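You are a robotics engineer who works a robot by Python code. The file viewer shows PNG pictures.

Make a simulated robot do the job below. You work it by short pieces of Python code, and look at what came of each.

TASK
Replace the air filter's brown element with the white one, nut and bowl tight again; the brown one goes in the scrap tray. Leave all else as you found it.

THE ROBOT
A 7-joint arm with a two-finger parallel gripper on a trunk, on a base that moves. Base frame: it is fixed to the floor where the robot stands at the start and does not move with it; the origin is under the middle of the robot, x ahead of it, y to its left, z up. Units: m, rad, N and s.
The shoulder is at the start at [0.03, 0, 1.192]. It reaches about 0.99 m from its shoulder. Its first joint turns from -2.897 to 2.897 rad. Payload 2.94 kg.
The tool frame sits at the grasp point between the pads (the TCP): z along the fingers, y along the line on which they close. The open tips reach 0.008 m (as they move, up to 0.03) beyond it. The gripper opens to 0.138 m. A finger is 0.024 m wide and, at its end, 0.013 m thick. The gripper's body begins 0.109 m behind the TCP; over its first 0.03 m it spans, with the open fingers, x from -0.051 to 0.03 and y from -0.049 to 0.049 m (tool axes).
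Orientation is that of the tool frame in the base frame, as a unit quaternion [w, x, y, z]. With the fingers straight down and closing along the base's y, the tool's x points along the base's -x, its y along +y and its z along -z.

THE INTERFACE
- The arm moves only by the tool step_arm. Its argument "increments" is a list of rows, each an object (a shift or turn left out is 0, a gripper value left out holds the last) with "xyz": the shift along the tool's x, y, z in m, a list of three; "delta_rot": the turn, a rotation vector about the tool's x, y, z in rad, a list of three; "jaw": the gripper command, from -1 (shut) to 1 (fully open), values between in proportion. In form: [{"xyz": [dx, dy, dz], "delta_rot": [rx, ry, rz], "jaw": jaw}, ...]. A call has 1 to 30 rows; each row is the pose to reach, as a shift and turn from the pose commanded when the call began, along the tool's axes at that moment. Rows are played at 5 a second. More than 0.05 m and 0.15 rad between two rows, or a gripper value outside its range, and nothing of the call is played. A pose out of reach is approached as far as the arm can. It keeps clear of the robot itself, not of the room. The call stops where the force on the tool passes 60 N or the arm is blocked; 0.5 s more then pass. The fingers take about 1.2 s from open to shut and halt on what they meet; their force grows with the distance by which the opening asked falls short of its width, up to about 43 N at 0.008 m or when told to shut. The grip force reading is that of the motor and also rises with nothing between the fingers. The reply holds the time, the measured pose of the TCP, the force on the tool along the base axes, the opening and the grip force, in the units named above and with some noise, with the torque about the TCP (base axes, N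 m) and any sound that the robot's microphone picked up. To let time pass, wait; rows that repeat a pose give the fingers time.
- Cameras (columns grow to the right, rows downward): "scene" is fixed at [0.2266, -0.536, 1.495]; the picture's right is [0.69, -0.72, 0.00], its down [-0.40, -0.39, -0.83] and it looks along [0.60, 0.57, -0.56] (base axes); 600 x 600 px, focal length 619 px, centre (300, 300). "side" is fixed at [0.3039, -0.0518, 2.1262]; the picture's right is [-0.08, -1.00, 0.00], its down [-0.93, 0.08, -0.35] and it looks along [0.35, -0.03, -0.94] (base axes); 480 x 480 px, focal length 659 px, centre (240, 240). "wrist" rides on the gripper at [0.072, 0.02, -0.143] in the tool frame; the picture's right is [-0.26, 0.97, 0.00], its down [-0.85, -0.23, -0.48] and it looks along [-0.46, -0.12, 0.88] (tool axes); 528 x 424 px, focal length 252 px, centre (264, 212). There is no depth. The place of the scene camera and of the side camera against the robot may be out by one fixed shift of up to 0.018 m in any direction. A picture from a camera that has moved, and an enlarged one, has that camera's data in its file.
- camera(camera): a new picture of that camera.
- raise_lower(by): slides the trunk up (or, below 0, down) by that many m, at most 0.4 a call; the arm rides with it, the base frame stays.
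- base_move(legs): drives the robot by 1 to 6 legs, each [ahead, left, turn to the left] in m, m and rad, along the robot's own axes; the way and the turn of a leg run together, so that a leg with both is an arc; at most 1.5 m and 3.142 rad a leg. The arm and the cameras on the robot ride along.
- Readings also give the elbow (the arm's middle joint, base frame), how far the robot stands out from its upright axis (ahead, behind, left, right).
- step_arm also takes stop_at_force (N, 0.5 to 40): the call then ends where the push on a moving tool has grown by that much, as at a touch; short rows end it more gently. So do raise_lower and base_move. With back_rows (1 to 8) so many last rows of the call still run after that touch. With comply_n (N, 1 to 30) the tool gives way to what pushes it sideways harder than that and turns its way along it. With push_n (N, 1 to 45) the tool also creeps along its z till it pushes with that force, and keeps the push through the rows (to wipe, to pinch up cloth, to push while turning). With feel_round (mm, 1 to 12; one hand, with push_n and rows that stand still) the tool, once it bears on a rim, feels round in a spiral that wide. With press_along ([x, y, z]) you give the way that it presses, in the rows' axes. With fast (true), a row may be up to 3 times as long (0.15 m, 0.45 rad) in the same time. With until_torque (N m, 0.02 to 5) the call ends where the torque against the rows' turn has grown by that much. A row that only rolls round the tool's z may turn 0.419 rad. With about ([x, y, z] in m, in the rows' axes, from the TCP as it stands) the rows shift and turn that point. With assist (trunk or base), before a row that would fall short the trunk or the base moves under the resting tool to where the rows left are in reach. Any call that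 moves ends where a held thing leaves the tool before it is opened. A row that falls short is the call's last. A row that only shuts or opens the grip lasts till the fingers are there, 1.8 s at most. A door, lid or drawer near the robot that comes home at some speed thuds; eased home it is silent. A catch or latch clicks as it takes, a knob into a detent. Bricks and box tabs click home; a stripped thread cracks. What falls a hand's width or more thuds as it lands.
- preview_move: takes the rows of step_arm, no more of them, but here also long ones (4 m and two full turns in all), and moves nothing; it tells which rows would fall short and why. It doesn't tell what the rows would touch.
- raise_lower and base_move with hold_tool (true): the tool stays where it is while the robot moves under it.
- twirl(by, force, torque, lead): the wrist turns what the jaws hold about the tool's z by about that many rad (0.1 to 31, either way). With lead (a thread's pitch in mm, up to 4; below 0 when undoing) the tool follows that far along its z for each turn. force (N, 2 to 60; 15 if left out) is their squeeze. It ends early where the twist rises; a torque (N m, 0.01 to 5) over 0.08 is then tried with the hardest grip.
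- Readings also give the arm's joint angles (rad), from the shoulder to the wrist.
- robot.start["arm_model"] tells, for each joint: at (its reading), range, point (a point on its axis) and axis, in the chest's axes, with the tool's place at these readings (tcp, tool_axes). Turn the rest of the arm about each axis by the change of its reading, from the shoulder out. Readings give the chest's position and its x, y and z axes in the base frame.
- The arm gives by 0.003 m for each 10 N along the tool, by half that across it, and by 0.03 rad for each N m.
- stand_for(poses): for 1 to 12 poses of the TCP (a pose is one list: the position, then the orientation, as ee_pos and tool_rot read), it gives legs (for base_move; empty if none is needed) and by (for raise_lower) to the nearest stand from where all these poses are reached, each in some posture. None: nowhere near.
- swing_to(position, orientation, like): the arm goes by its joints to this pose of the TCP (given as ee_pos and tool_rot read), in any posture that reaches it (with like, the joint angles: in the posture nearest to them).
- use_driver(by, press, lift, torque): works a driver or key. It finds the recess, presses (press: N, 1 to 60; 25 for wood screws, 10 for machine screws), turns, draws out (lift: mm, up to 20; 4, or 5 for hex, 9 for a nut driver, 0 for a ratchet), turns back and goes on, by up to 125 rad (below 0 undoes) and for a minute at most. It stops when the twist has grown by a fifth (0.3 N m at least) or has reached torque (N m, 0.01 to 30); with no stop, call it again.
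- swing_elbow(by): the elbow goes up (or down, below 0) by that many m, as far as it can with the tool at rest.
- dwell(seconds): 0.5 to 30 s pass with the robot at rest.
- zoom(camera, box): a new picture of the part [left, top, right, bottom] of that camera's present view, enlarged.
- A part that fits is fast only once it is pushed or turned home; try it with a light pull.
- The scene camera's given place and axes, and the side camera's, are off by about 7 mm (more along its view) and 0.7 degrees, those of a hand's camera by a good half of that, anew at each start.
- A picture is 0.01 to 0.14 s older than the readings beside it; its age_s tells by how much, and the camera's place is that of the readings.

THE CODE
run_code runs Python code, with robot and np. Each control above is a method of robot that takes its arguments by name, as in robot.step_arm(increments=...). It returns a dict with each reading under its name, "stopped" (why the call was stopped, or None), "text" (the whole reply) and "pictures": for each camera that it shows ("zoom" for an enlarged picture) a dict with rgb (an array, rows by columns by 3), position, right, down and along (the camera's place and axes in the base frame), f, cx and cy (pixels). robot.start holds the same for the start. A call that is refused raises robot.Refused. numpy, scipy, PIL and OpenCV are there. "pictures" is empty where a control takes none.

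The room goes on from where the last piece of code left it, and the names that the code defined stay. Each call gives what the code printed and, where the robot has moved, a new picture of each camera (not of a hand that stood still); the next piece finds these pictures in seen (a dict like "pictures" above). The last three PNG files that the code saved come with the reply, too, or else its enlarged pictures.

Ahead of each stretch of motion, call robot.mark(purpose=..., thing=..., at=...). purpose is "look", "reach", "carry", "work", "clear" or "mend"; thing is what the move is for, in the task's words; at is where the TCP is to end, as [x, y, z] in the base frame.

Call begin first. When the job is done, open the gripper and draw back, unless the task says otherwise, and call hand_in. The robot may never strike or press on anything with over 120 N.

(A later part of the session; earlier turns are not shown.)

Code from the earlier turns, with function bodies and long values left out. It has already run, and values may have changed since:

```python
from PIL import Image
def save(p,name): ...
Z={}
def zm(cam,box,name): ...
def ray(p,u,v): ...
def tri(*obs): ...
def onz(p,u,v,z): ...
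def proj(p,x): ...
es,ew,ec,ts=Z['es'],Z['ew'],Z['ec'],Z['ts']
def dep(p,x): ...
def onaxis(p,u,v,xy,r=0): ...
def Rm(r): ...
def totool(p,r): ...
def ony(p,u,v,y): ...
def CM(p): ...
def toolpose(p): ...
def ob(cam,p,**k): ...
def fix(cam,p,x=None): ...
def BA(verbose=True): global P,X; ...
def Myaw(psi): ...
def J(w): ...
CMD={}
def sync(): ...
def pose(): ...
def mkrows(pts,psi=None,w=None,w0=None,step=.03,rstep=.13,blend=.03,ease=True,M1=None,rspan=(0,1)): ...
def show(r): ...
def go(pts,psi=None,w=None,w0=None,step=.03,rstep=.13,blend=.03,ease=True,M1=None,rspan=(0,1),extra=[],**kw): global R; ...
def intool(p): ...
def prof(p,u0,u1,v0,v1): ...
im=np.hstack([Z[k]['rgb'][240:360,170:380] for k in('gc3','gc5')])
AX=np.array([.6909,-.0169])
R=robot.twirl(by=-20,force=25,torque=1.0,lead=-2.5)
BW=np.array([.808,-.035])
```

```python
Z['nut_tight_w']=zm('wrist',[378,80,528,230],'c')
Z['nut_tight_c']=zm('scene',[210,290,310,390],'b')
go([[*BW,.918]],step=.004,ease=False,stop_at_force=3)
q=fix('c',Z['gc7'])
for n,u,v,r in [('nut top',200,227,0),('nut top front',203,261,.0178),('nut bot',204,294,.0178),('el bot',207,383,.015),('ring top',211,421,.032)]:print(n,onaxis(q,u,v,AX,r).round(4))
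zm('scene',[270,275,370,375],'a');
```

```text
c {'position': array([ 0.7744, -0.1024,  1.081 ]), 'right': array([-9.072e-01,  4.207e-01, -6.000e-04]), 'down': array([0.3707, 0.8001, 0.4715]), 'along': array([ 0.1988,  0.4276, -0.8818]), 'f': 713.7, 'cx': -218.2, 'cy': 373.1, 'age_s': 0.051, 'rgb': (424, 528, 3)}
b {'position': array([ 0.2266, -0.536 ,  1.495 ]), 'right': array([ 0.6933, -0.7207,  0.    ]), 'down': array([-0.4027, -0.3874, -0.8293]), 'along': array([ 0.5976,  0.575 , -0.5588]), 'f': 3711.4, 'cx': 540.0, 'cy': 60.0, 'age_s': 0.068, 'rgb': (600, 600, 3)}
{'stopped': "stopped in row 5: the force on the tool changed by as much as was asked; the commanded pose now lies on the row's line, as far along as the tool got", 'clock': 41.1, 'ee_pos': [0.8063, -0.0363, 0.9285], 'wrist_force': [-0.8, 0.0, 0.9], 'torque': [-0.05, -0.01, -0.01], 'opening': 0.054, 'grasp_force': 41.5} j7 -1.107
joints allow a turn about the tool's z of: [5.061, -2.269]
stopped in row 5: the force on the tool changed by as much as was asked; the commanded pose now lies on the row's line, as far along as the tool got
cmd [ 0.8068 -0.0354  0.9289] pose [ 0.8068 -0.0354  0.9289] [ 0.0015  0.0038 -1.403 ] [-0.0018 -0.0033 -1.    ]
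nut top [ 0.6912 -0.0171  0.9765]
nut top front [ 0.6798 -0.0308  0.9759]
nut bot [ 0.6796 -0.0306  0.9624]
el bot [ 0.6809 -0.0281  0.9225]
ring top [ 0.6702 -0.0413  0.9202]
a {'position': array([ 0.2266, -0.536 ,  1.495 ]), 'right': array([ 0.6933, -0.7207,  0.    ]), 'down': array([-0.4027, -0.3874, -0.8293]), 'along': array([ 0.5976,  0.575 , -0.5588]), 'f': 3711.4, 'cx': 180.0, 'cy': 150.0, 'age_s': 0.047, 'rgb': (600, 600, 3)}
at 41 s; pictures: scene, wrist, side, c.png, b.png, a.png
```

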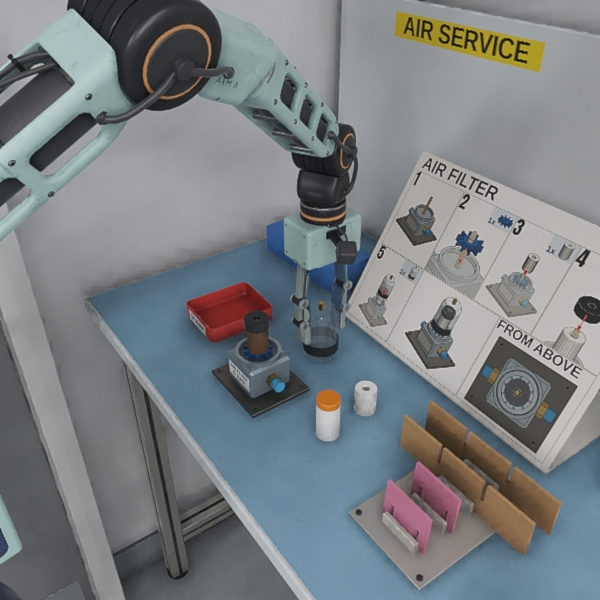

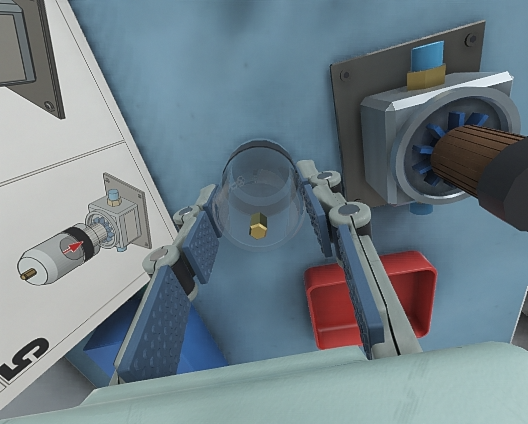

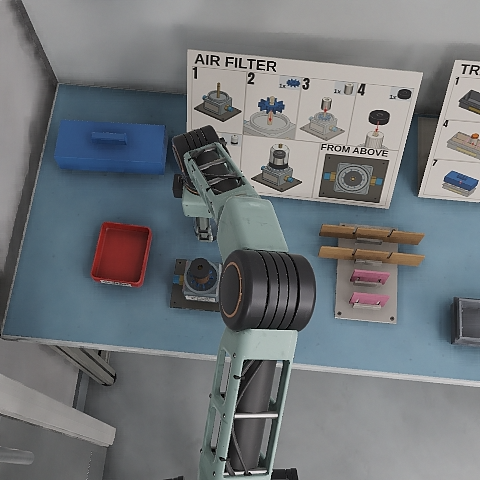

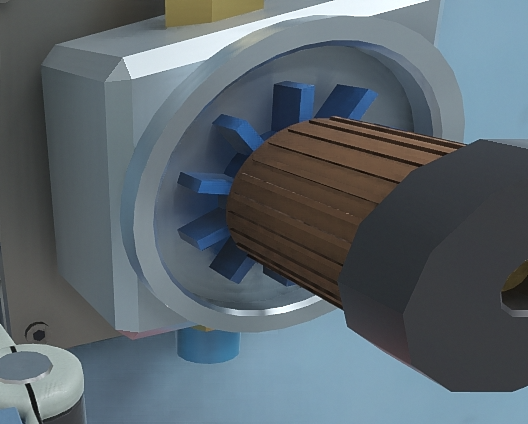

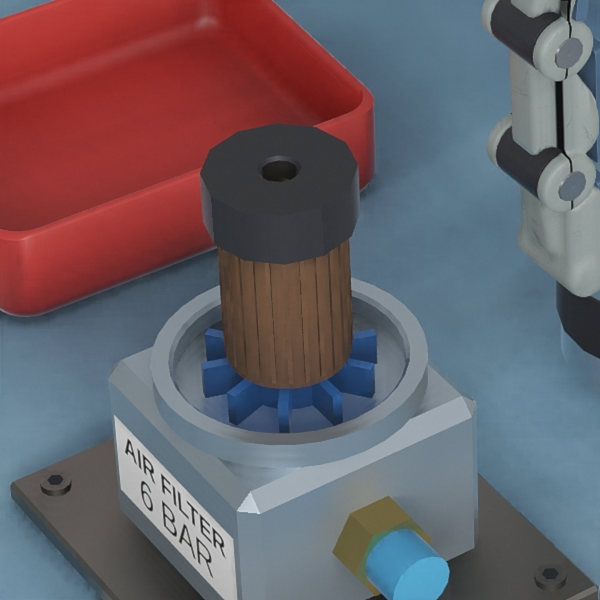

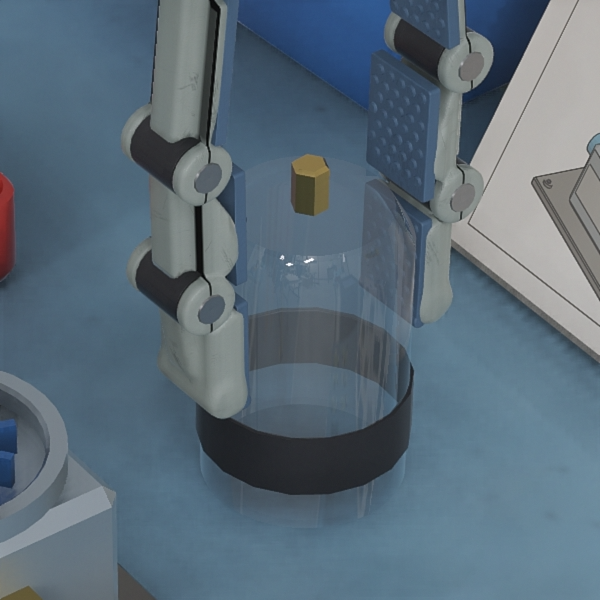

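```python
BOWL=CMD['t'].copy()
q=fix('w',Z['nut_tight_w']);V=np.array([onz(q,u,v,.9764) for u,v in[(505,207),(459,230),(421,271),(404,319),(414,363),(450,391),(499,392)]])
e=np.diff(V,axis=0);ang=np.degrees(np.arctan2(e[:,1],e[:,0]));print((ang%30).round(1),np.linalg.norm(V[:,:2]-AX,axis=1).round(4))
a=np.angle(np.mean(np.exp(1j*np.radians(ang)*12)))/12
psiN=min([-a+k*np.pi/6 for k in range(-12,12)],key=lambda p:abs(p-1.2));print(a,psiN)
robot.mark(purpose='clear',thing='bowl',at=[*BOWL[:2],1.0])
R=robot.step_arm(increments=[{'jaw':J(.072)}]);show(R)
Z['bowl_rest']=zm('wrist',[165,100,345,280],'c')
go([[*BOWL[:2],.998]],step=.035,ease=False)
robot.mark(purpose='reach',thing='nut',at=[*AX,1.016])
go([[BOWL[0]-.02,BOWL[1],1.035],[*AX,1.035],[*AX,1.016]],psi=psiN,w=.054,w0=.072,rstep=.145,blend=.03)
print(R['joint angles'])
Z['fw8']=zm('wrist',[195,110,325,240],'a');Z['gc8']=zm('scene',[210,265,350,405],'b')
```

```text
[8.1 9.9 9.5 6.5 2.1 3.3] [0.0146 0.0161 0.0168 0.0168 0.017  0.018  0.0183]
0.11649577356969186 1.4543005532252047
{'stopped': None, 'clock': 41.6, 'ee_pos': [0.8063, -0.0363, 0.9285], 'wrist_force': [0.2, 0.8, 0.2], 'torque': [0.01, 0.0, 0.01], 'opening': 0.0719, 'grasp_force': 0.1} j7 -1.107
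mean force: [0.32, 0.04, 0.12]
joints allow a turn about the tool's z of: [5.061, -2.269]
c {'position': array([ 0.7753, -0.1026,  1.0722]), 'right': array([-9.075e-01,  4.199e-01,  1.000e-04]), 'down': array([0.3702, 0.8   , 0.4722]), 'along': array([ 0.1983,  0.4285, -0.8815]), 'f': 594.8, 'cx': 285.2, 'cy': 263.8, 'age_s': 0.046, 'rgb': (424, 528, 3)}
{'stopped': None, 'clock': 42.5, 'ee_pos': [0.806, -0.035, 0.9972], 'wrist_force': [-0.7, -0.6, 0.3], 'torque': [0.0, 0.03, -0.01], 'opening': 0.0719, 'grasp_force': 0.0} j7 -1.141
joints allow a turn about the tool's z of: [5.061, -2.094]
cmd [ 0.8068 -0.0354  0.998 ] pose [ 0.8069 -0.0347  0.9977] [ 0.0026  0.0033 -1.4016] [-8.0e-04 -3.8e-03 -1.0e+00]
{'stopped': None, 'clock': 48.2, 'ee_pos': [0.6917, -0.0161, 1.0145], 'wrist_force': [-0.2, -0.3, -0.5], 'torque': [-0.01, 0.01, -0.03], 'opening': 0.0541, 'grasp_force': 0.0} j7 1.435
joints allow a turn about the tool's z of: [2.443, -5.236]
cmd [ 0.6909 -0.0169  1.016 ] pose [ 0.6894 -0.0153  1.0152] [1.4000e-03 7.0000e-04 1.4579e+00] [-1.3e-03 -6.0e-04 -1.0e+00]
[-0.033, 0.44, -0.044, 1.89, 0.024, 0.813, 1.435]
a {'position': array([0.7014, 0.0586, 1.1581]), 'right': array([ 0.9884, -0.1521, -0.0013]), 'down': array([-0.1331, -0.8692,  0.4764]), 'along': array([-0.0737, -0.4706, -0.8792]), 'f': 823.5, 'cx': 277.0, 'cy': 332.7, 'age_s': 0.027, 'rgb': (424, 528, 3)}
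b {'position': array([ 0.2266, -0.536 ,  1.495 ]), 'right': array([ 0.6933, -0.7207,  0.    ]), 'down': array([-0.4027, -0.3874, -0.8293]), 'along': array([ 0.5976,  0.575 , -0.5588]), 'f': 2651.0, 'cx': 385.7, 'cy': 150.0, 'age_s': 0.11, 'rgb': (600, 600, 3)}
at 48 s; pictures: scene, wrist, side, c.png, a.png, b.png
```

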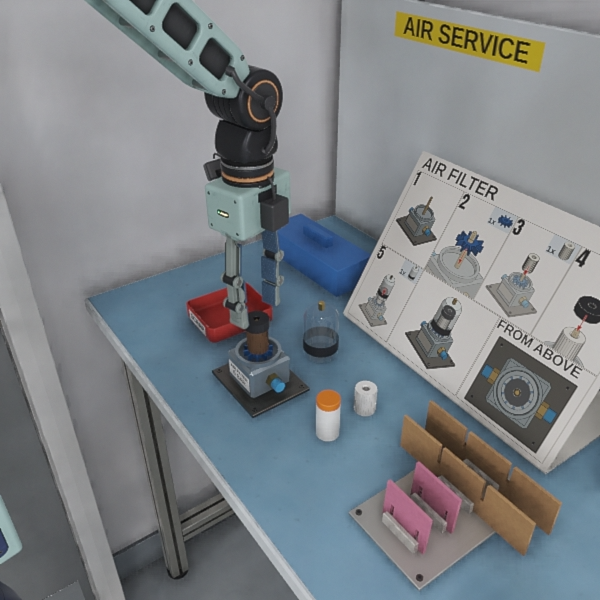

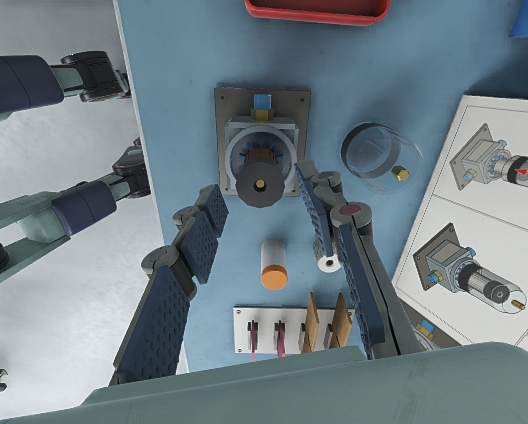

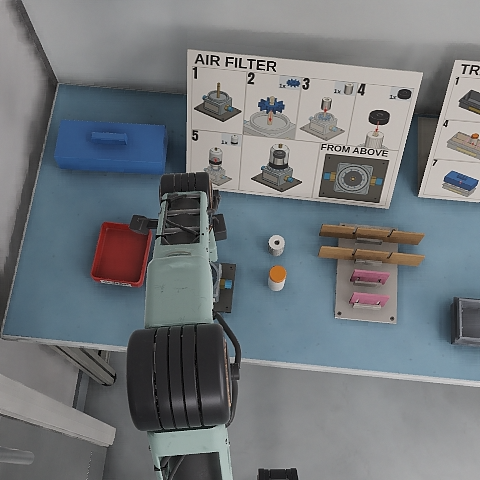

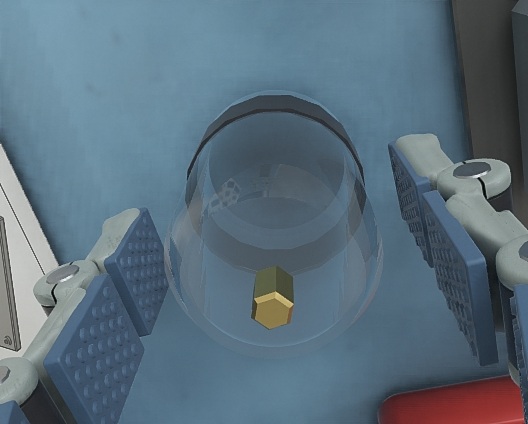

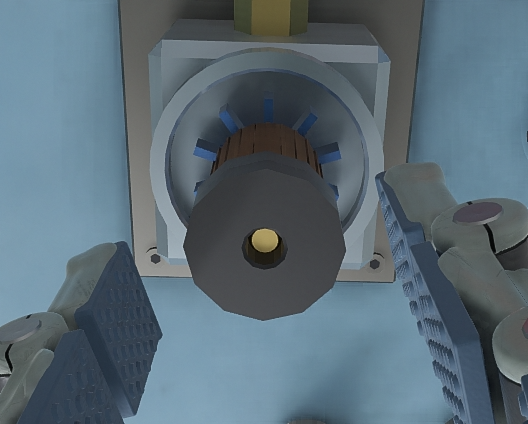

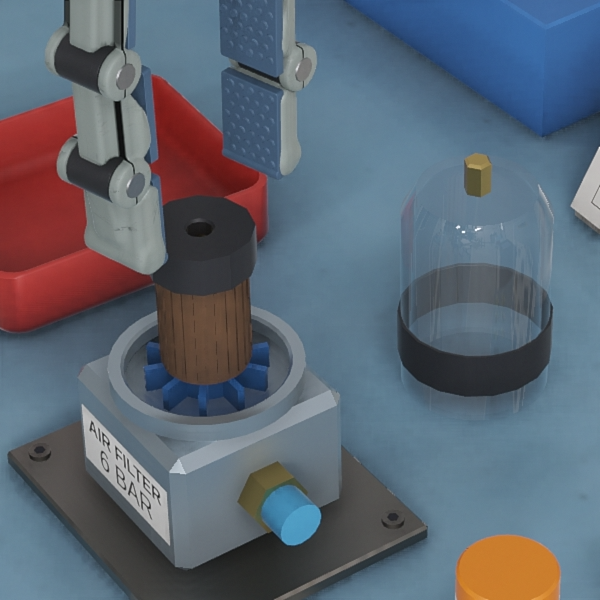

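```python
ob('w',Z['fw8'],stud=(264.7,240),s2=(155.5,259),s3=(374.5,265),nut=(264.7,246.5))
ob('c',Z['nut_tight_c'],nut=(279.5,168.5))
s=BA()
q=intool(Z['fw8']);t,M=toolpose(Z['fw8'])
print(onz(q,264.7,246.5,t[2]-.9764),onz(q,264.7,240,t[2]-.9715),M.T@(P['nut']-t))
V=np.array([onz(q,u,v,t[2]-.9764) for u,v in[(183,245),(191,281),(221,310),(263,320),(306,311),(336,284),(346,246),(334,211)]]);print(V.round(4),(V[0]+V[6])/2)
e=np.diff(V,axis=0);print(np.degrees(np.arctan2(e[:,1],e[:,0])).round(1))
```

```text
[-0.0049  0.0015  0.0068  0.0046  0.0009  0.0074 -0.0017 -0.0074  0.0032
 -0.0127 -0.0037  0.0051  0.0037  0.0038 -0.0055  0.0027  0.0024  0.0052
  0.0043 -0.0073 -0.0047]
rms 0.7970631703971974 max 2.677452827797198 tips [0.0844] [0.0255]
bt [ 0.6834 -0.161   0.923 ] [0.0005 0.0005 0.001 ]
el [ 0.7555 -0.1684  0.8966] [0.0004 0.0005 0.001 ]
hex [ 0.6909 -0.017   1.0103] [0.0003 0.0003 0.0006]
nut [ 0.6904 -0.0167  0.9763] [0.0004 0.0005 0.0008]
s1 [0.6599 0.0414 0.8637] [0.0004 0.0003 0.001 ]
s2 [ 0.6405 -0.0595  0.8646] [0.0003 0.0002 0.0009]
s3 [ 0.7214 -0.0749  0.8644] [0.0004 0.0003 0.001 ]
s4 [0.7415 0.0262 0.8636] [0.0004 0.0003 0.0012]
stud [ 0.6906 -0.0166  0.9725] [0.0002 0.0002 0.0008]
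screw mid [ 0.6908 -0.0167  0.8641]
[-0.00100774  0.00035001  0.03875826] [-0.00134658  0.0002071   0.04365826] [-0.00150412  0.00080531  0.03889993]
[[ 0.0044 -0.0175  0.0388]
 [-0.0047 -0.0186  0.0388]
 [-0.0138 -0.0141  0.0388]
 [-0.019  -0.0052  0.0388]
 [-0.0195  0.0053  0.0388]
 [-0.0146  0.0138  0.0388]
 [-0.0059  0.0183  0.0388]
 [ 0.003   0.0176  0.0388]] [-0.00076382  0.00038711  0.03875826]
[-173.1  153.8  120.7   92.5   60.    27.2   -4.2]
at 48 s; pictures: none, as the robot has not moved
```

```python
robot.mark(purpose='reach',thing='nut',at=[*AX,.9925])
tgt=CMD['t']+CMD['M']@[-.0007,.0002,0];tgt[2]=.993
go([tgt],w=.043,w0=.054,step=.012)
Z['fw9']=zm('wrist',[195,130,325,260],'c')
robot.mark(purpose='work',thing='nut',at=[*AX,1.0])
R=robot.twirl(by=-6.28,force=25,torque=1.0,lead=-1.25);show(R);print(pose(),R['joint angles'])
Z['fw10']=zm('wrist',[195,130,325,260],'a');Z['gc10']=zm('scene',[210,290,310,390],'b')
```

```text
{'stopped': None, 'clock': 49.1, 'ee_pos': [0.6898, -0.0178, 0.9922], 'wrist_force': [0.5, 0.1, 0.6], 'torque': [0.01, 0.03, -0.01], 'opening': 0.0425, 'grasp_force': 0.0} j7 1.431
joints allow a turn about the tool's z of: [2.443, -5.236]
cmd [ 0.6912 -0.0176  0.993 ] pose [ 0.6913 -0.0168  0.9926] [1.8000e-03 1.3000e-03 1.4558e+00] [-2.e-03 -4.e-04 -1.e+00]
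c {'position': array([0.7032, 0.0571, 1.1355]), 'right': array([ 0.9887, -0.15  , -0.002 ]), 'down': array([-0.1309, -0.8695,  0.4763]), 'along': array([-0.0732, -0.4707, -0.8793]), 'f': 823.5, 'cx': 277.0, 'cy': 267.4, 'age_s': 0.024, 'rgb': (424, 528, 3)}
{'stopped': None, 'clock': 61.5, 'ee_pos': [0.6902, -0.0177, 0.995], 'wrist_force': [-0.7, -0.5, 0.1], 'torque': [0.02, -0.04, -0.01], 'opening': 0.0536, 'grasp_force': 0.1} j7 -1.346
mean force: [-0.24, -0.13, -1.11]
fingers rolled: -6.283
strokes: 3
(array([ 0.6919, -0.018 ,  0.995 ]), array([-0.0034,  0.0045, -1.6801]), array([-0.0049, -0.001 , -1.    ])) [0.475, 0.548, 0.59, 1.899, -0.408, 0.82, -1.346]
a {'position': array([ 0.6806, -0.0916,  1.1381]), 'right': array([-0.9878,  0.1557,  0.0046]), 'down': array([0.1391, 0.8694, 0.4742]), 'along': array([ 0.0698,  0.469 , -0.8804]), 'f': 823.5, 'cx': 277.0, 'cy': 267.4, 'age_s': 0.023, 'rgb': (424, 528, 3)}
b {'position': array([ 0.2266, -0.536 ,  1.495 ]), 'right': array([ 0.6933, -0.7207,  0.    ]), 'down': array([-0.4027, -0.3874, -0.8293]), 'along': array([ 0.5976,  0.575 , -0.5588]), 'f': 3711.4, 'cx': 540.0, 'cy': 60.0, 'age_s': 0.106, 'rgb': (600, 600, 3)}
at 62 s; pictures: scene, wrist, side, c.png, a.png, b.png
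```

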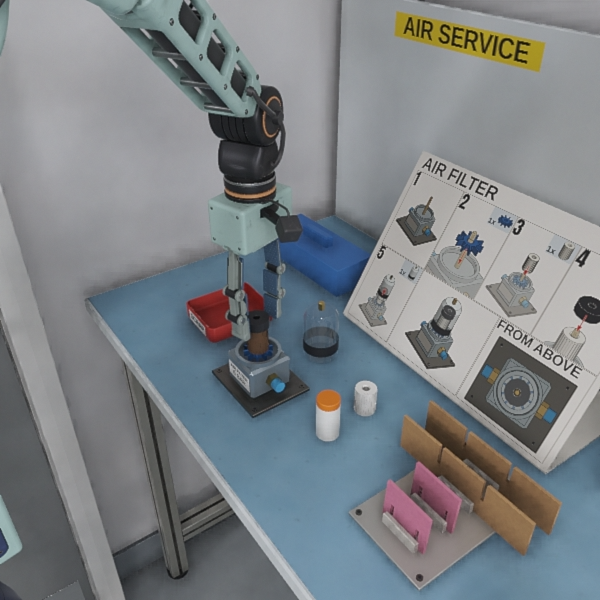

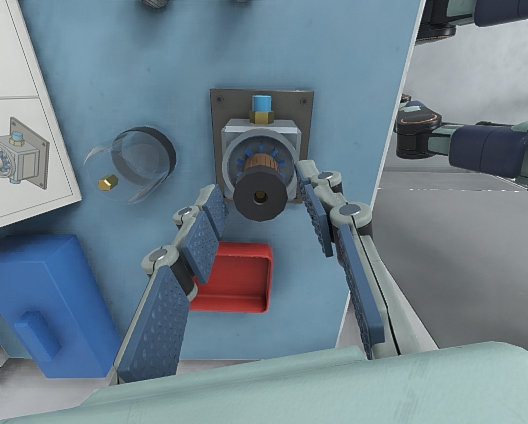

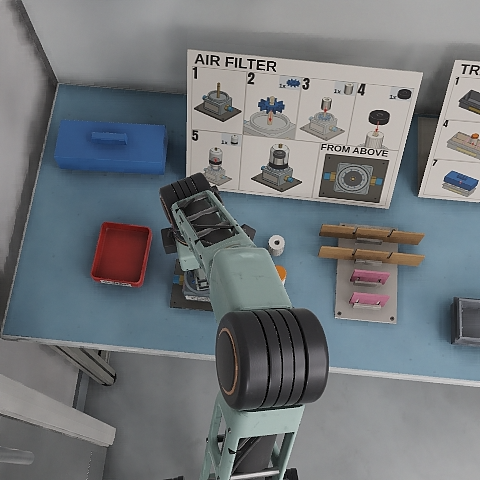

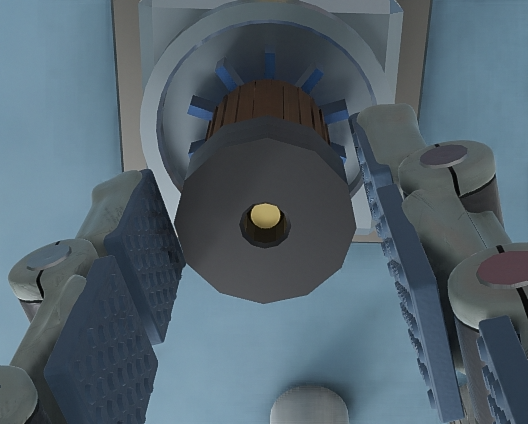

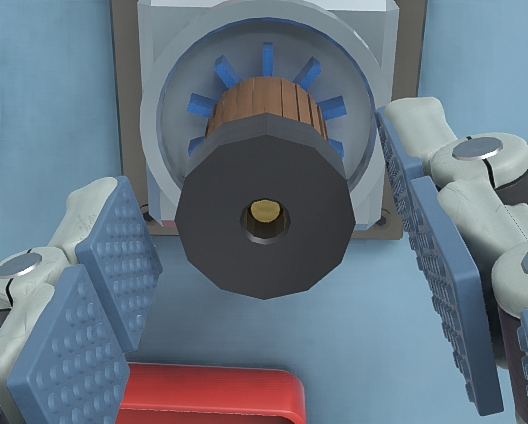

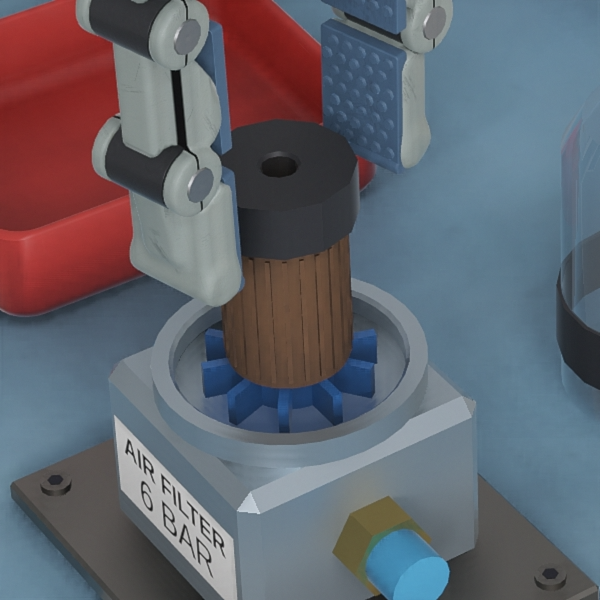

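```python
def roll(a,**kw):
    global R
    n=int(np.ceil(abs(a)/.41));R=robot.step_arm(increments=[{'delta_rot':[0,0,a*(i+1)/n]} for i in range(n)],**kw);show(R)
robot.mark(purpose='work',thing='nut',at=[*AX,1.005])
roll(np.pi)
R=robot.twirl(by=-31,force=15,torque=0.5,lead=-1.25);show(R);print(pose(),R['joint angles'])
Z['fw11']=zm('wrist',[195,130,325,260],'a');Z['gc11']=zm('scene',[210,290,310,390],'b')
```

```text
{'stopped': None, 'clock': 63.6, 'ee_pos': [0.6903, -0.0179, 0.9951], 'wrist_force': [-0.5, -0.1, 1.2], 'torque': [0.0, 0.03, 0.0], 'opening': 0.0536, 'grasp_force': 0.1} j7 1.37
joints allow a turn about the tool's z of: [2.443, -5.236]
{'stopped': 'it has come off its thread and is still held', 'clock': 89.8, 'ee_pos': [0.6909, -0.0177, 1.0042], 'wrist_force': [1.0, 0.5, -0.3], 'torque': [-0.01, 0.03, -0.01], 'opening': 0.0359, 'grasp_force': 43.1} j7 -2.899
fingers rolled: -14.312
strokes: 5
stopped: it has come off its thread and is still held
(array([ 0.6913, -0.0145,  1.0046]), array([-0.0072, -0.0066,  2.8485]), array([ 0.0056, -0.0038, -1.    ])) [0.716, 0.646, 0.927, 1.906, -0.656, 0.918, -2.899]
a {'position': array([ 0.7652, -0.0123,  1.148 ]), 'right': array([ 0.0275, -0.9996,  0.0038]), 'down': array([-0.8819, -0.0224,  0.4708]), 'along': array([-0.4705, -0.0163, -0.8822]), 'f': 823.5, 'cx': 277.0, 'cy': 267.4, 'age_s': 0.043, 'rgb': (424, 528, 3)}
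b {'position': array([ 0.2266, -0.536 ,  1.495 ]), 'right': array([ 0.6933, -0.7207,  0.    ]), 'down': array([-0.4027, -0.3874, -0.8293]), 'along': array([ 0.5976,  0.575 , -0.5588]), 'f': 3711.4, 'cx': 540.0, 'cy': 60.0, 'age_s': 0.06, 'rgb': (600, 600, 3)}
at 90 s; pictures: scene, wrist, side, a.png, b.png
```

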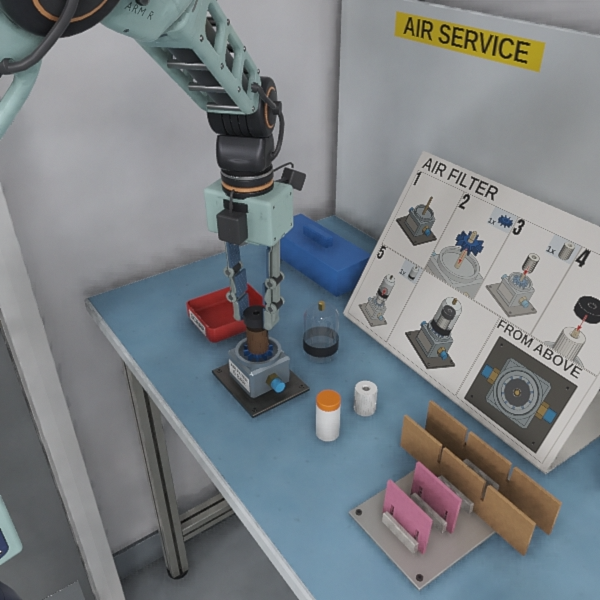

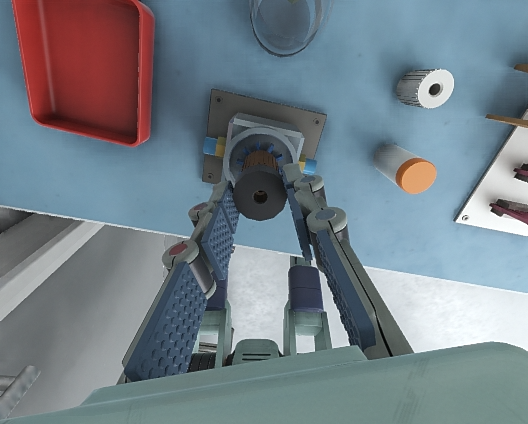

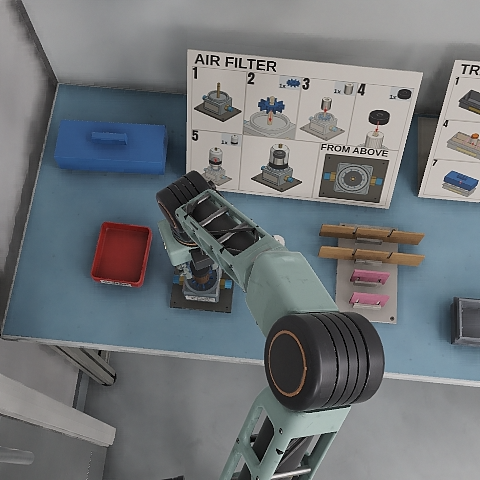

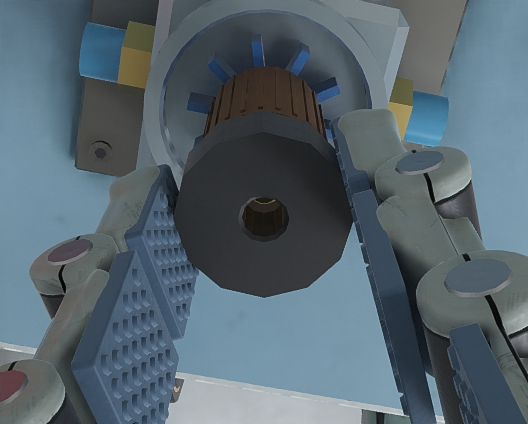

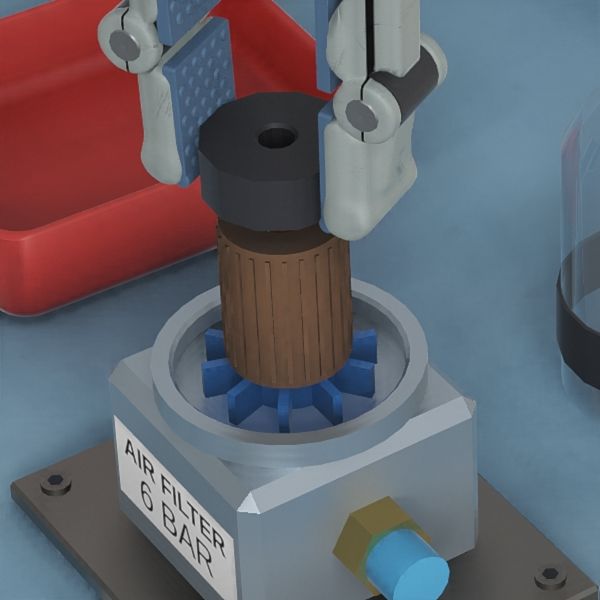

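```python
NT=np.array([.598,-.122])
robot.mark(purpose='carry',thing='nut',at=[*NT,.889])
sync();CMD['t'][:2]=[.691,-.0165]
go([[*CMD['t'][:2],1.04],[*NT,1.04],[*NT,.900]],psi=-1.4,step=.035,rstep=.14,blend=.03)
go([[*NT,.882]],step=.004,ease=False,stop_at_force=3)
Z['fw12']=zm('wrist',[195,130,325,260],'a');Z['gc12']=zm('scene',[210,290,310,390],'b');zm('scene',[215,375,315,475],'c');
```

```text
{'stopped': None, 'clock': 94.2, 'ee_pos': [0.5978, -0.1227, 0.8995], 'wrist_force': [0.4, 0.7, -0.3], 'torque': [-0.02, -0.03, 0.03], 'opening': 0.0359, 'grasp_force': 43.4} j7 -1.295
joints allow a turn about the tool's z of: [5.76, -2.269]
cmd [ 0.598 -0.122  0.9  ] pose [ 0.5983 -0.1228  0.9002] [-1.2000e-03  5.3000e-03 -1.4004e+00] [-0.0045 -0.0023 -1.    ]
{'stopped': "stopped in row 5: the force on the tool changed by as much as was asked; the commanded pose now lies on the row's line, as far along as the tool got", 'clock': 95.6, 'ee_pos': [0.5978, -0.1228, 0.8909], 'wrist_force': [-0.1, -0.6, 1.5], 'torque': [-0.01, 0.05, -0.01], 'opening': 0.0359, 'grasp_force': 43.3} j7 -1.292
joints allow a turn about the tool's z of: [5.76, -2.269]
stopped in row 5: the force on the tool changed by as much as was asked; the commanded pose now lies on the row's line, as far along as the tool got
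cmd [ 0.5983 -0.1219  0.8899] pose [ 0.5983 -0.1219  0.8899] [-1.3000e-03 -5.5000e-03 -1.4011e+00] [ 0.0031  0.0042 -1.    ]
a {'position': array([ 0.566 , -0.1901,  1.0325]), 'right': array([-0.9067,  0.4217, -0.0012]), 'down': array([0.3693, 0.7957, 0.4802]), 'along': array([ 0.2034,  0.4349, -0.8771]), 'f': 823.5, 'cx': 277.0, 'cy': 267.4, 'age_s': 0.037, 'rgb': (424, 528, 3)}
b {'position': array([ 0.2266, -0.536 ,  1.495 ]), 'right': array([ 0.6933, -0.7207,  0.    ]), 'down': array([-0.4027, -0.3874, -0.8293]), 'along': array([ 0.5976,  0.575 , -0.5588]), 'f': 3711.4, 'cx': 540.0, 'cy': 60.0, 'age_s': 0.053, 'rgb': (600, 600, 3)}
c {'position': array([ 0.2266, -0.536 ,  1.495 ]), 'right': array([ 0.6933, -0.7207,  0.    ]), 'down': array([-0.4027, -0.3874, -0.8293]), 'along': array([ 0.5976,  0.575 , -0.5588]), 'f': 3711.4, 'cx': 510.0, 'cy': -450.0, 'age_s': 0.053, 'rgb': (600, 600, 3)}
at 96 s; pictures: scene, wrist, side, a.png, b.png, c.png
```

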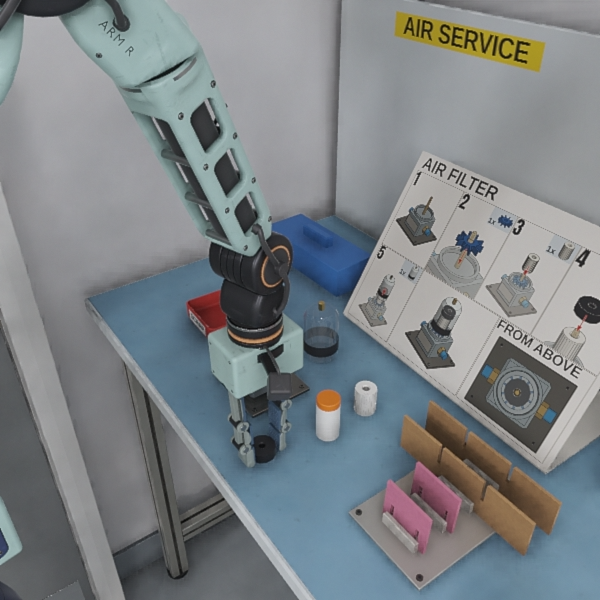

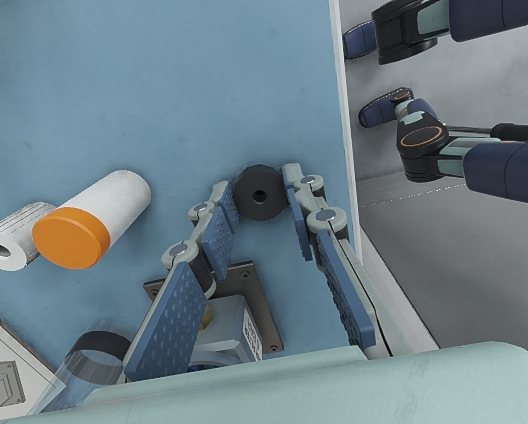

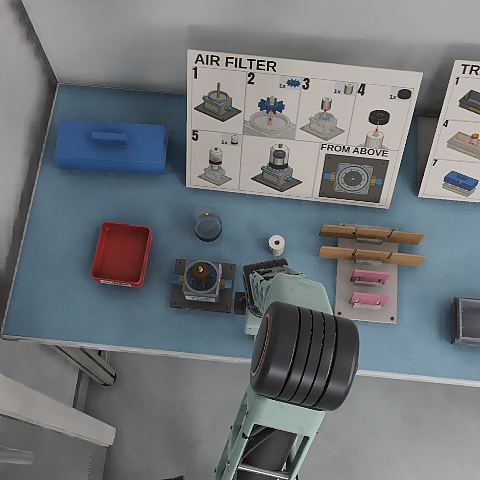

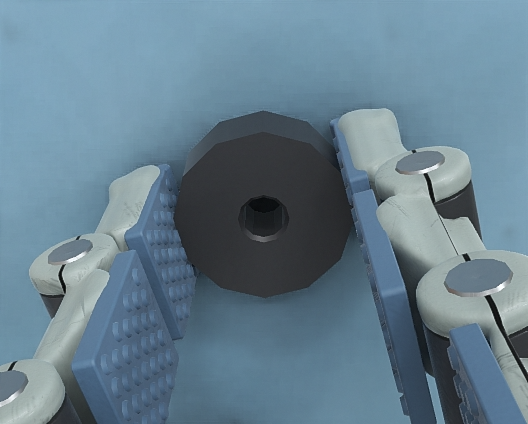

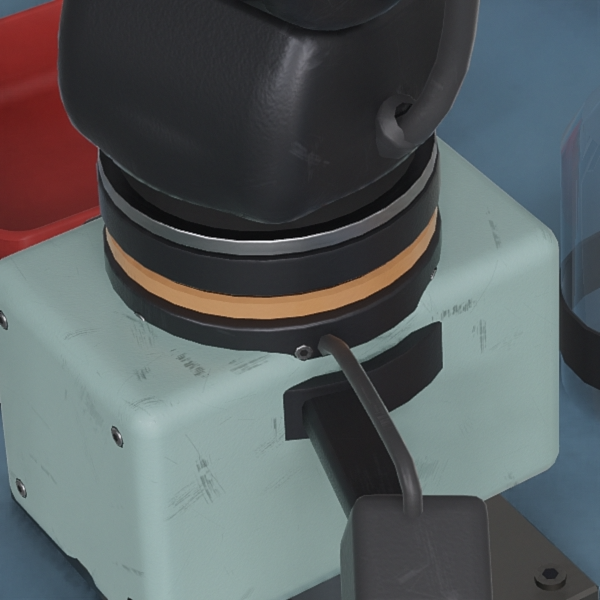

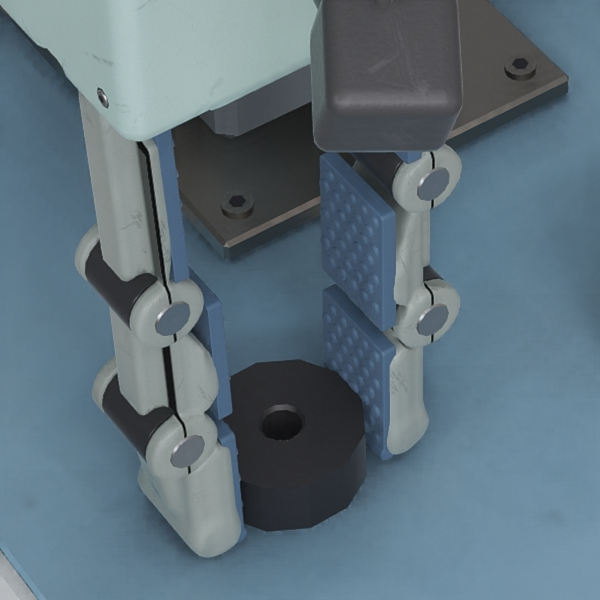

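```python
NUT=CMD['t'].copy()
robot.mark(purpose='clear',thing='nut',at=[*NUT])
R=robot.step_arm(increments=[{'jaw':J(.052)}]);show(R)
Z['nut_rest']=zm('wrist',[195,130,325,260],'c')
robot.mark(purpose='reach',thing='brown element',at=[*AX,.968])
CMD['M']=Myaw(-1.4)
go([[*NUT[:2],1.035],[*AX,1.035],[*AX,.968]],psi=-1.4,w=.048,w0=.052,step=.035,blend=.03)
Z['fw13']=zm('wrist',[195,130,325,260],'a');Z['gc13']=zm('scene',[210,290,310,390],'b')
```

```text
{'stopped': None, 'clock': 96.4, 'ee_pos': [0.5977, -0.1228, 0.8909], 'wrist_force': [0.0, 0.7, -0.2], 'torque': [0.01, -0.01, 0.01], 'opening': 0.0516, 'grasp_force': 0.0} j7 -1.292
mean force: [0.2, 0.03, 0.12]
joints allow a turn about the tool's z of: [5.76, -2.269]
c {'position': array([ 0.5661, -0.1901,  1.0325]), 'right': array([-9.067e-01,  4.217e-01, -8.000e-04]), 'down': array([0.3696, 0.7957, 0.48  ]), 'along': array([ 0.2029,  0.4349, -0.8772]), 'f': 823.5, 'cx': 277.0, 'cy': 267.4, 'age_s': 0.035, 'rgb': (424, 528, 3)}
{'stopped': None, 'clock': 99.4, 'ee_pos': [0.6903, -0.0168, 0.968], 'wrist_force': [-0.1, -0.2, 0.8], 'torque': [-0.01, -0.01, -0.03], 'opening': 0.0487, 'grasp_force': 0.1} j7 -1.098
joints allow a turn about the tool's z of: [5.236, -2.443]
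cmd [ 0.6909 -0.0169  0.968 ] pose [ 0.691  -0.0173  0.9681] [ 1.100e-03  2.300e-03 -1.401e+00] [-0.001  -0.0021 -1.    ]
a {'position': array([ 0.6593, -0.0846,  1.1113]), 'right': array([-9.067e-01,  4.218e-01, -1.000e-04]), 'down': array([0.3714, 0.7986, 0.4736]), 'along': array([ 0.1999,  0.4294, -0.8807]), 'f': 823.5, 'cx': 277.0, 'cy': 267.4, 'age_s': 0.05, 'rgb': (424, 528, 3)}
b {'position': array([ 0.2266, -0.536 ,  1.495 ]), 'right': array([ 0.6933, -0.7207,  0.    ]), 'down': array([-0.4027, -0.3874, -0.8293]), 'along': array([ 0.5976,  0.575 , -0.5588]), 'f': 3711.4, 'cx': 540.0, 'cy': 60.0, 'age_s': 0.1, 'rgb': (600, 600, 3)}
at 99 s; pictures: scene, wrist, side, c.png, a.png, b.png
```

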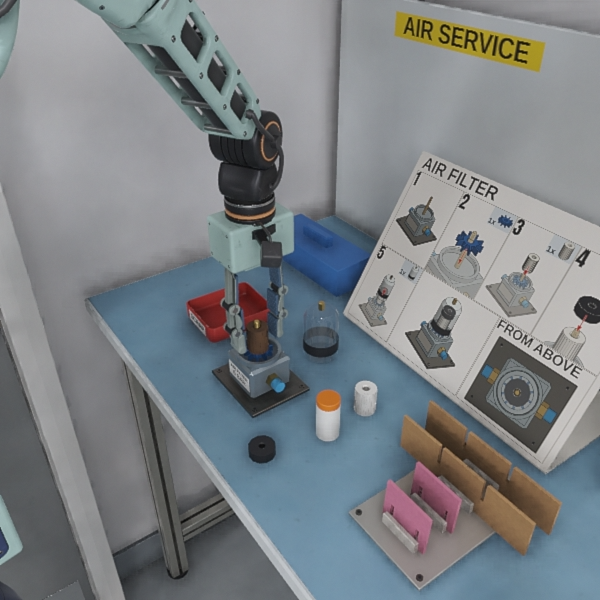

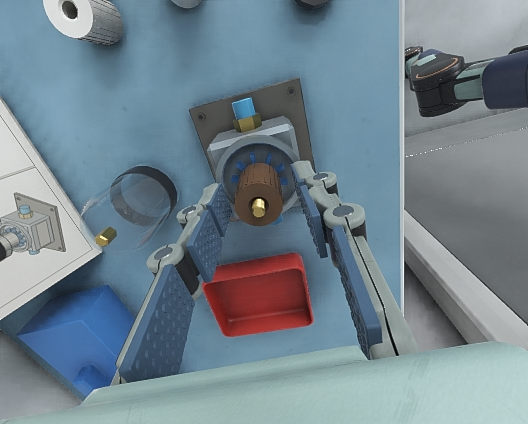

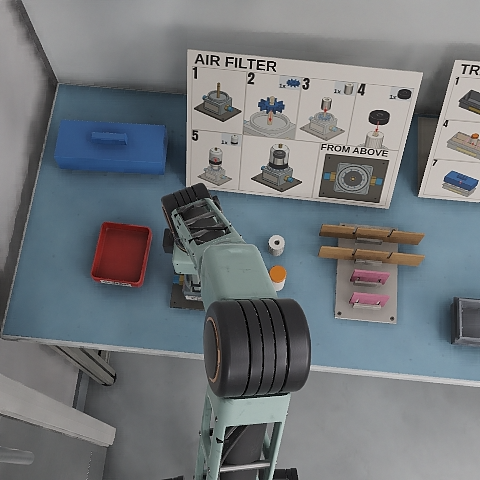

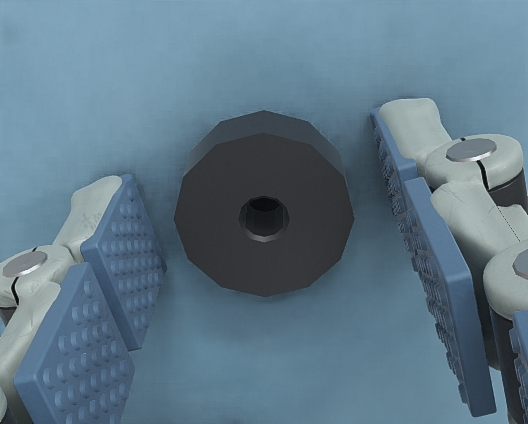

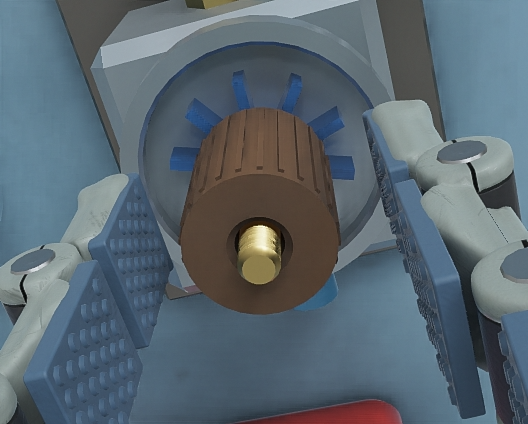

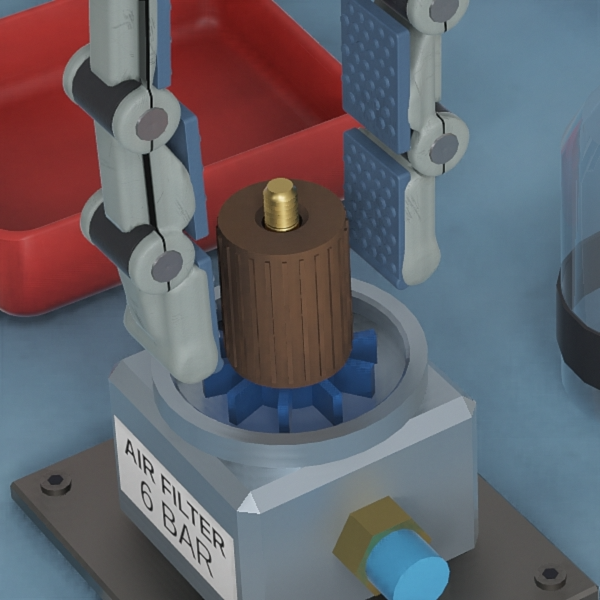

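```python
ob('w',Z['fw13'],stud=(259,270));ob('c',Z['gc13'],stud=(280,185))
s=BA()
q=intool(Z['fw13']);t,M=toolpose(Z['fw13'])
print('stud',onz(q,259,270,t[2]-P['stud'][2]),'el',onz(q,260,244,t[2]-.9625))
q=fix('d',ts);T=np.array([onz(q,u,v,0.8875) for u,v in [(145,60),(405,90),(345,395),(80,360)]]);print(T.round(3),T.mean(0))
q=fix('w',seen['wrist']);T=np.array([onz(q,u,v,0.8875) for u,v in [(202,268),(302,252),(315,324),(224,338)]]);print(T.round(3),T.mean(0))
```

```text
[-0.0048  0.0016  0.0068  0.0038  0.0008  0.0072 -0.0014 -0.007   0.0034
 -0.0126 -0.0038  0.0047  0.0036  0.0036 -0.006   0.0029  0.0023  0.0049
  0.0045 -0.0071 -0.0052]
rms 0.8005382687599231 max 2.682057881915857 tips [0.0844] [0.0256]
bt [ 0.6835 -0.1609  0.9234] [0.0005 0.0004 0.001 ]
el [ 0.7554 -0.1682  0.897 ] [0.0004 0.0005 0.0009]
hex [ 0.6909 -0.0169  1.0105] [0.0003 0.0003 0.0006]
nut [ 0.6904 -0.0166  0.9765] [0.0004 0.0004 0.0007]
s1 [0.6599 0.0413 0.864 ] [0.0004 0.0003 0.001 ]
s2 [ 0.6405 -0.0595  0.8649] [0.0002 0.0002 0.0008]
s3 [ 0.7214 -0.0748  0.8648] [0.0004 0.0003 0.001 ]
s4 [0.7415 0.0262 0.8639] [0.0004 0.0003 0.0011]
stud [ 0.6908 -0.0167  0.9721] [0.0002 0.0002 0.0006]
screw mid [ 0.6908 -0.0167  0.8644]
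stud [-0.0007763  -0.00018622 -0.00396692] el [-3.03212538e-04 -1.73488826e-06  5.62609984e-03]
[[0.835 0.175 0.888]
 [0.814 0.078 0.888]
 [0.697 0.105 0.888]
 [0.719 0.201 0.888]] [0.76607794 0.13998158 0.8875    ]
[[0.799 0.059 0.888]
 [0.691 0.086 0.888]
 [0.718 0.2   0.888]
 [0.836 0.174 0.888]] [0.76080791 0.12964723 0.8875    ]
at 99 s; pictures: none, as the robot has not moved
```

```python
AX=np.array([.6908,-.0167]);TR=np.array([.766,.140])
R=robot.step_arm(increments=[{'jaw':J(.025)}]);show(R)
Z['fw14']=zm('wrist',[195,130,325,260],'c')
robot.mark(purpose='carry',thing='brown element',at=[*TR,.906])
go([[*CMD['t'][:2],1.030]],step=.016,ease=False)
Z['fw15']=zm('wrist',[195,100,355,260],'a');Z['gc15']=zm('scene',[205,270,315,380],'b')
```

```text
{'stopped': None, 'clock': 100.5, 'ee_pos': [0.6901, -0.0168, 0.9683], 'wrist_force': [-0.3, -0.3, -0.1], 'torque': [-0.01, 0.0, 0.02], 'opening': 0.0299, 'grasp_force': 20.9} j7 -1.098
mean force: [0.12, -0.04, 0.1]
joints allow a turn about the tool's z of: [5.236, -2.443]
c {'position': array([ 0.659 , -0.0846,  1.1116]), 'right': array([-9.067e-01,  4.218e-01, -8.000e-04]), 'down': array([0.3711, 0.7986, 0.4737]), 'along': array([ 0.2005,  0.4292, -0.8807]), 'f': 823.5, 'cx': 277.0, 'cy': 267.4, 'age_s': 0.047, 'rgb': (424, 528, 3)}
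{'stopped': None, 'clock': 101.8, 'ee_pos': [0.6909, -0.0178, 1.0291], 'wrist_force': [0.2, 0.8, -0.4], 'torque': [0.03, 0.03, -0.05], 'opening': 0.0299, 'grasp_force': 21.2} j7 -1.161
joints allow a turn about the tool's z of: [5.236, -2.443]
cmd [ 0.6909 -0.0169  1.03  ] pose [ 0.6905 -0.0173  1.0311] [ 2.9000e-03 -1.0000e-04 -1.4013e+00] [ 0.0018 -0.002  -1.    ]
a {'position': array([ 0.6584, -0.0846,  1.1742]), 'right': array([-0.9068,  0.4215, -0.0026]), 'down': array([0.3698, 0.7987, 0.4748]), 'along': array([ 0.2022,  0.4296, -0.8801]), 'f': 669.1, 'cx': 234.8, 'cy': 296.8, 'age_s': 0.026, 'rgb': (424, 528, 3)}
b {'position': array([ 0.2266, -0.536 ,  1.495 ]), 'right': array([ 0.6933, -0.7207,  0.    ]), 'down': array([-0.4027, -0.3874, -0.8293]), 'along': array([ 0.5976,  0.575 , -0.5588]), 'f': 3374.0, 'cx': 518.2, 'cy': 163.6, 'age_s': 0.11, 'rgb': (600, 600, 3)}
at 102 s; pictures: scene, wrist, side, c.png, a.png, b.png
```

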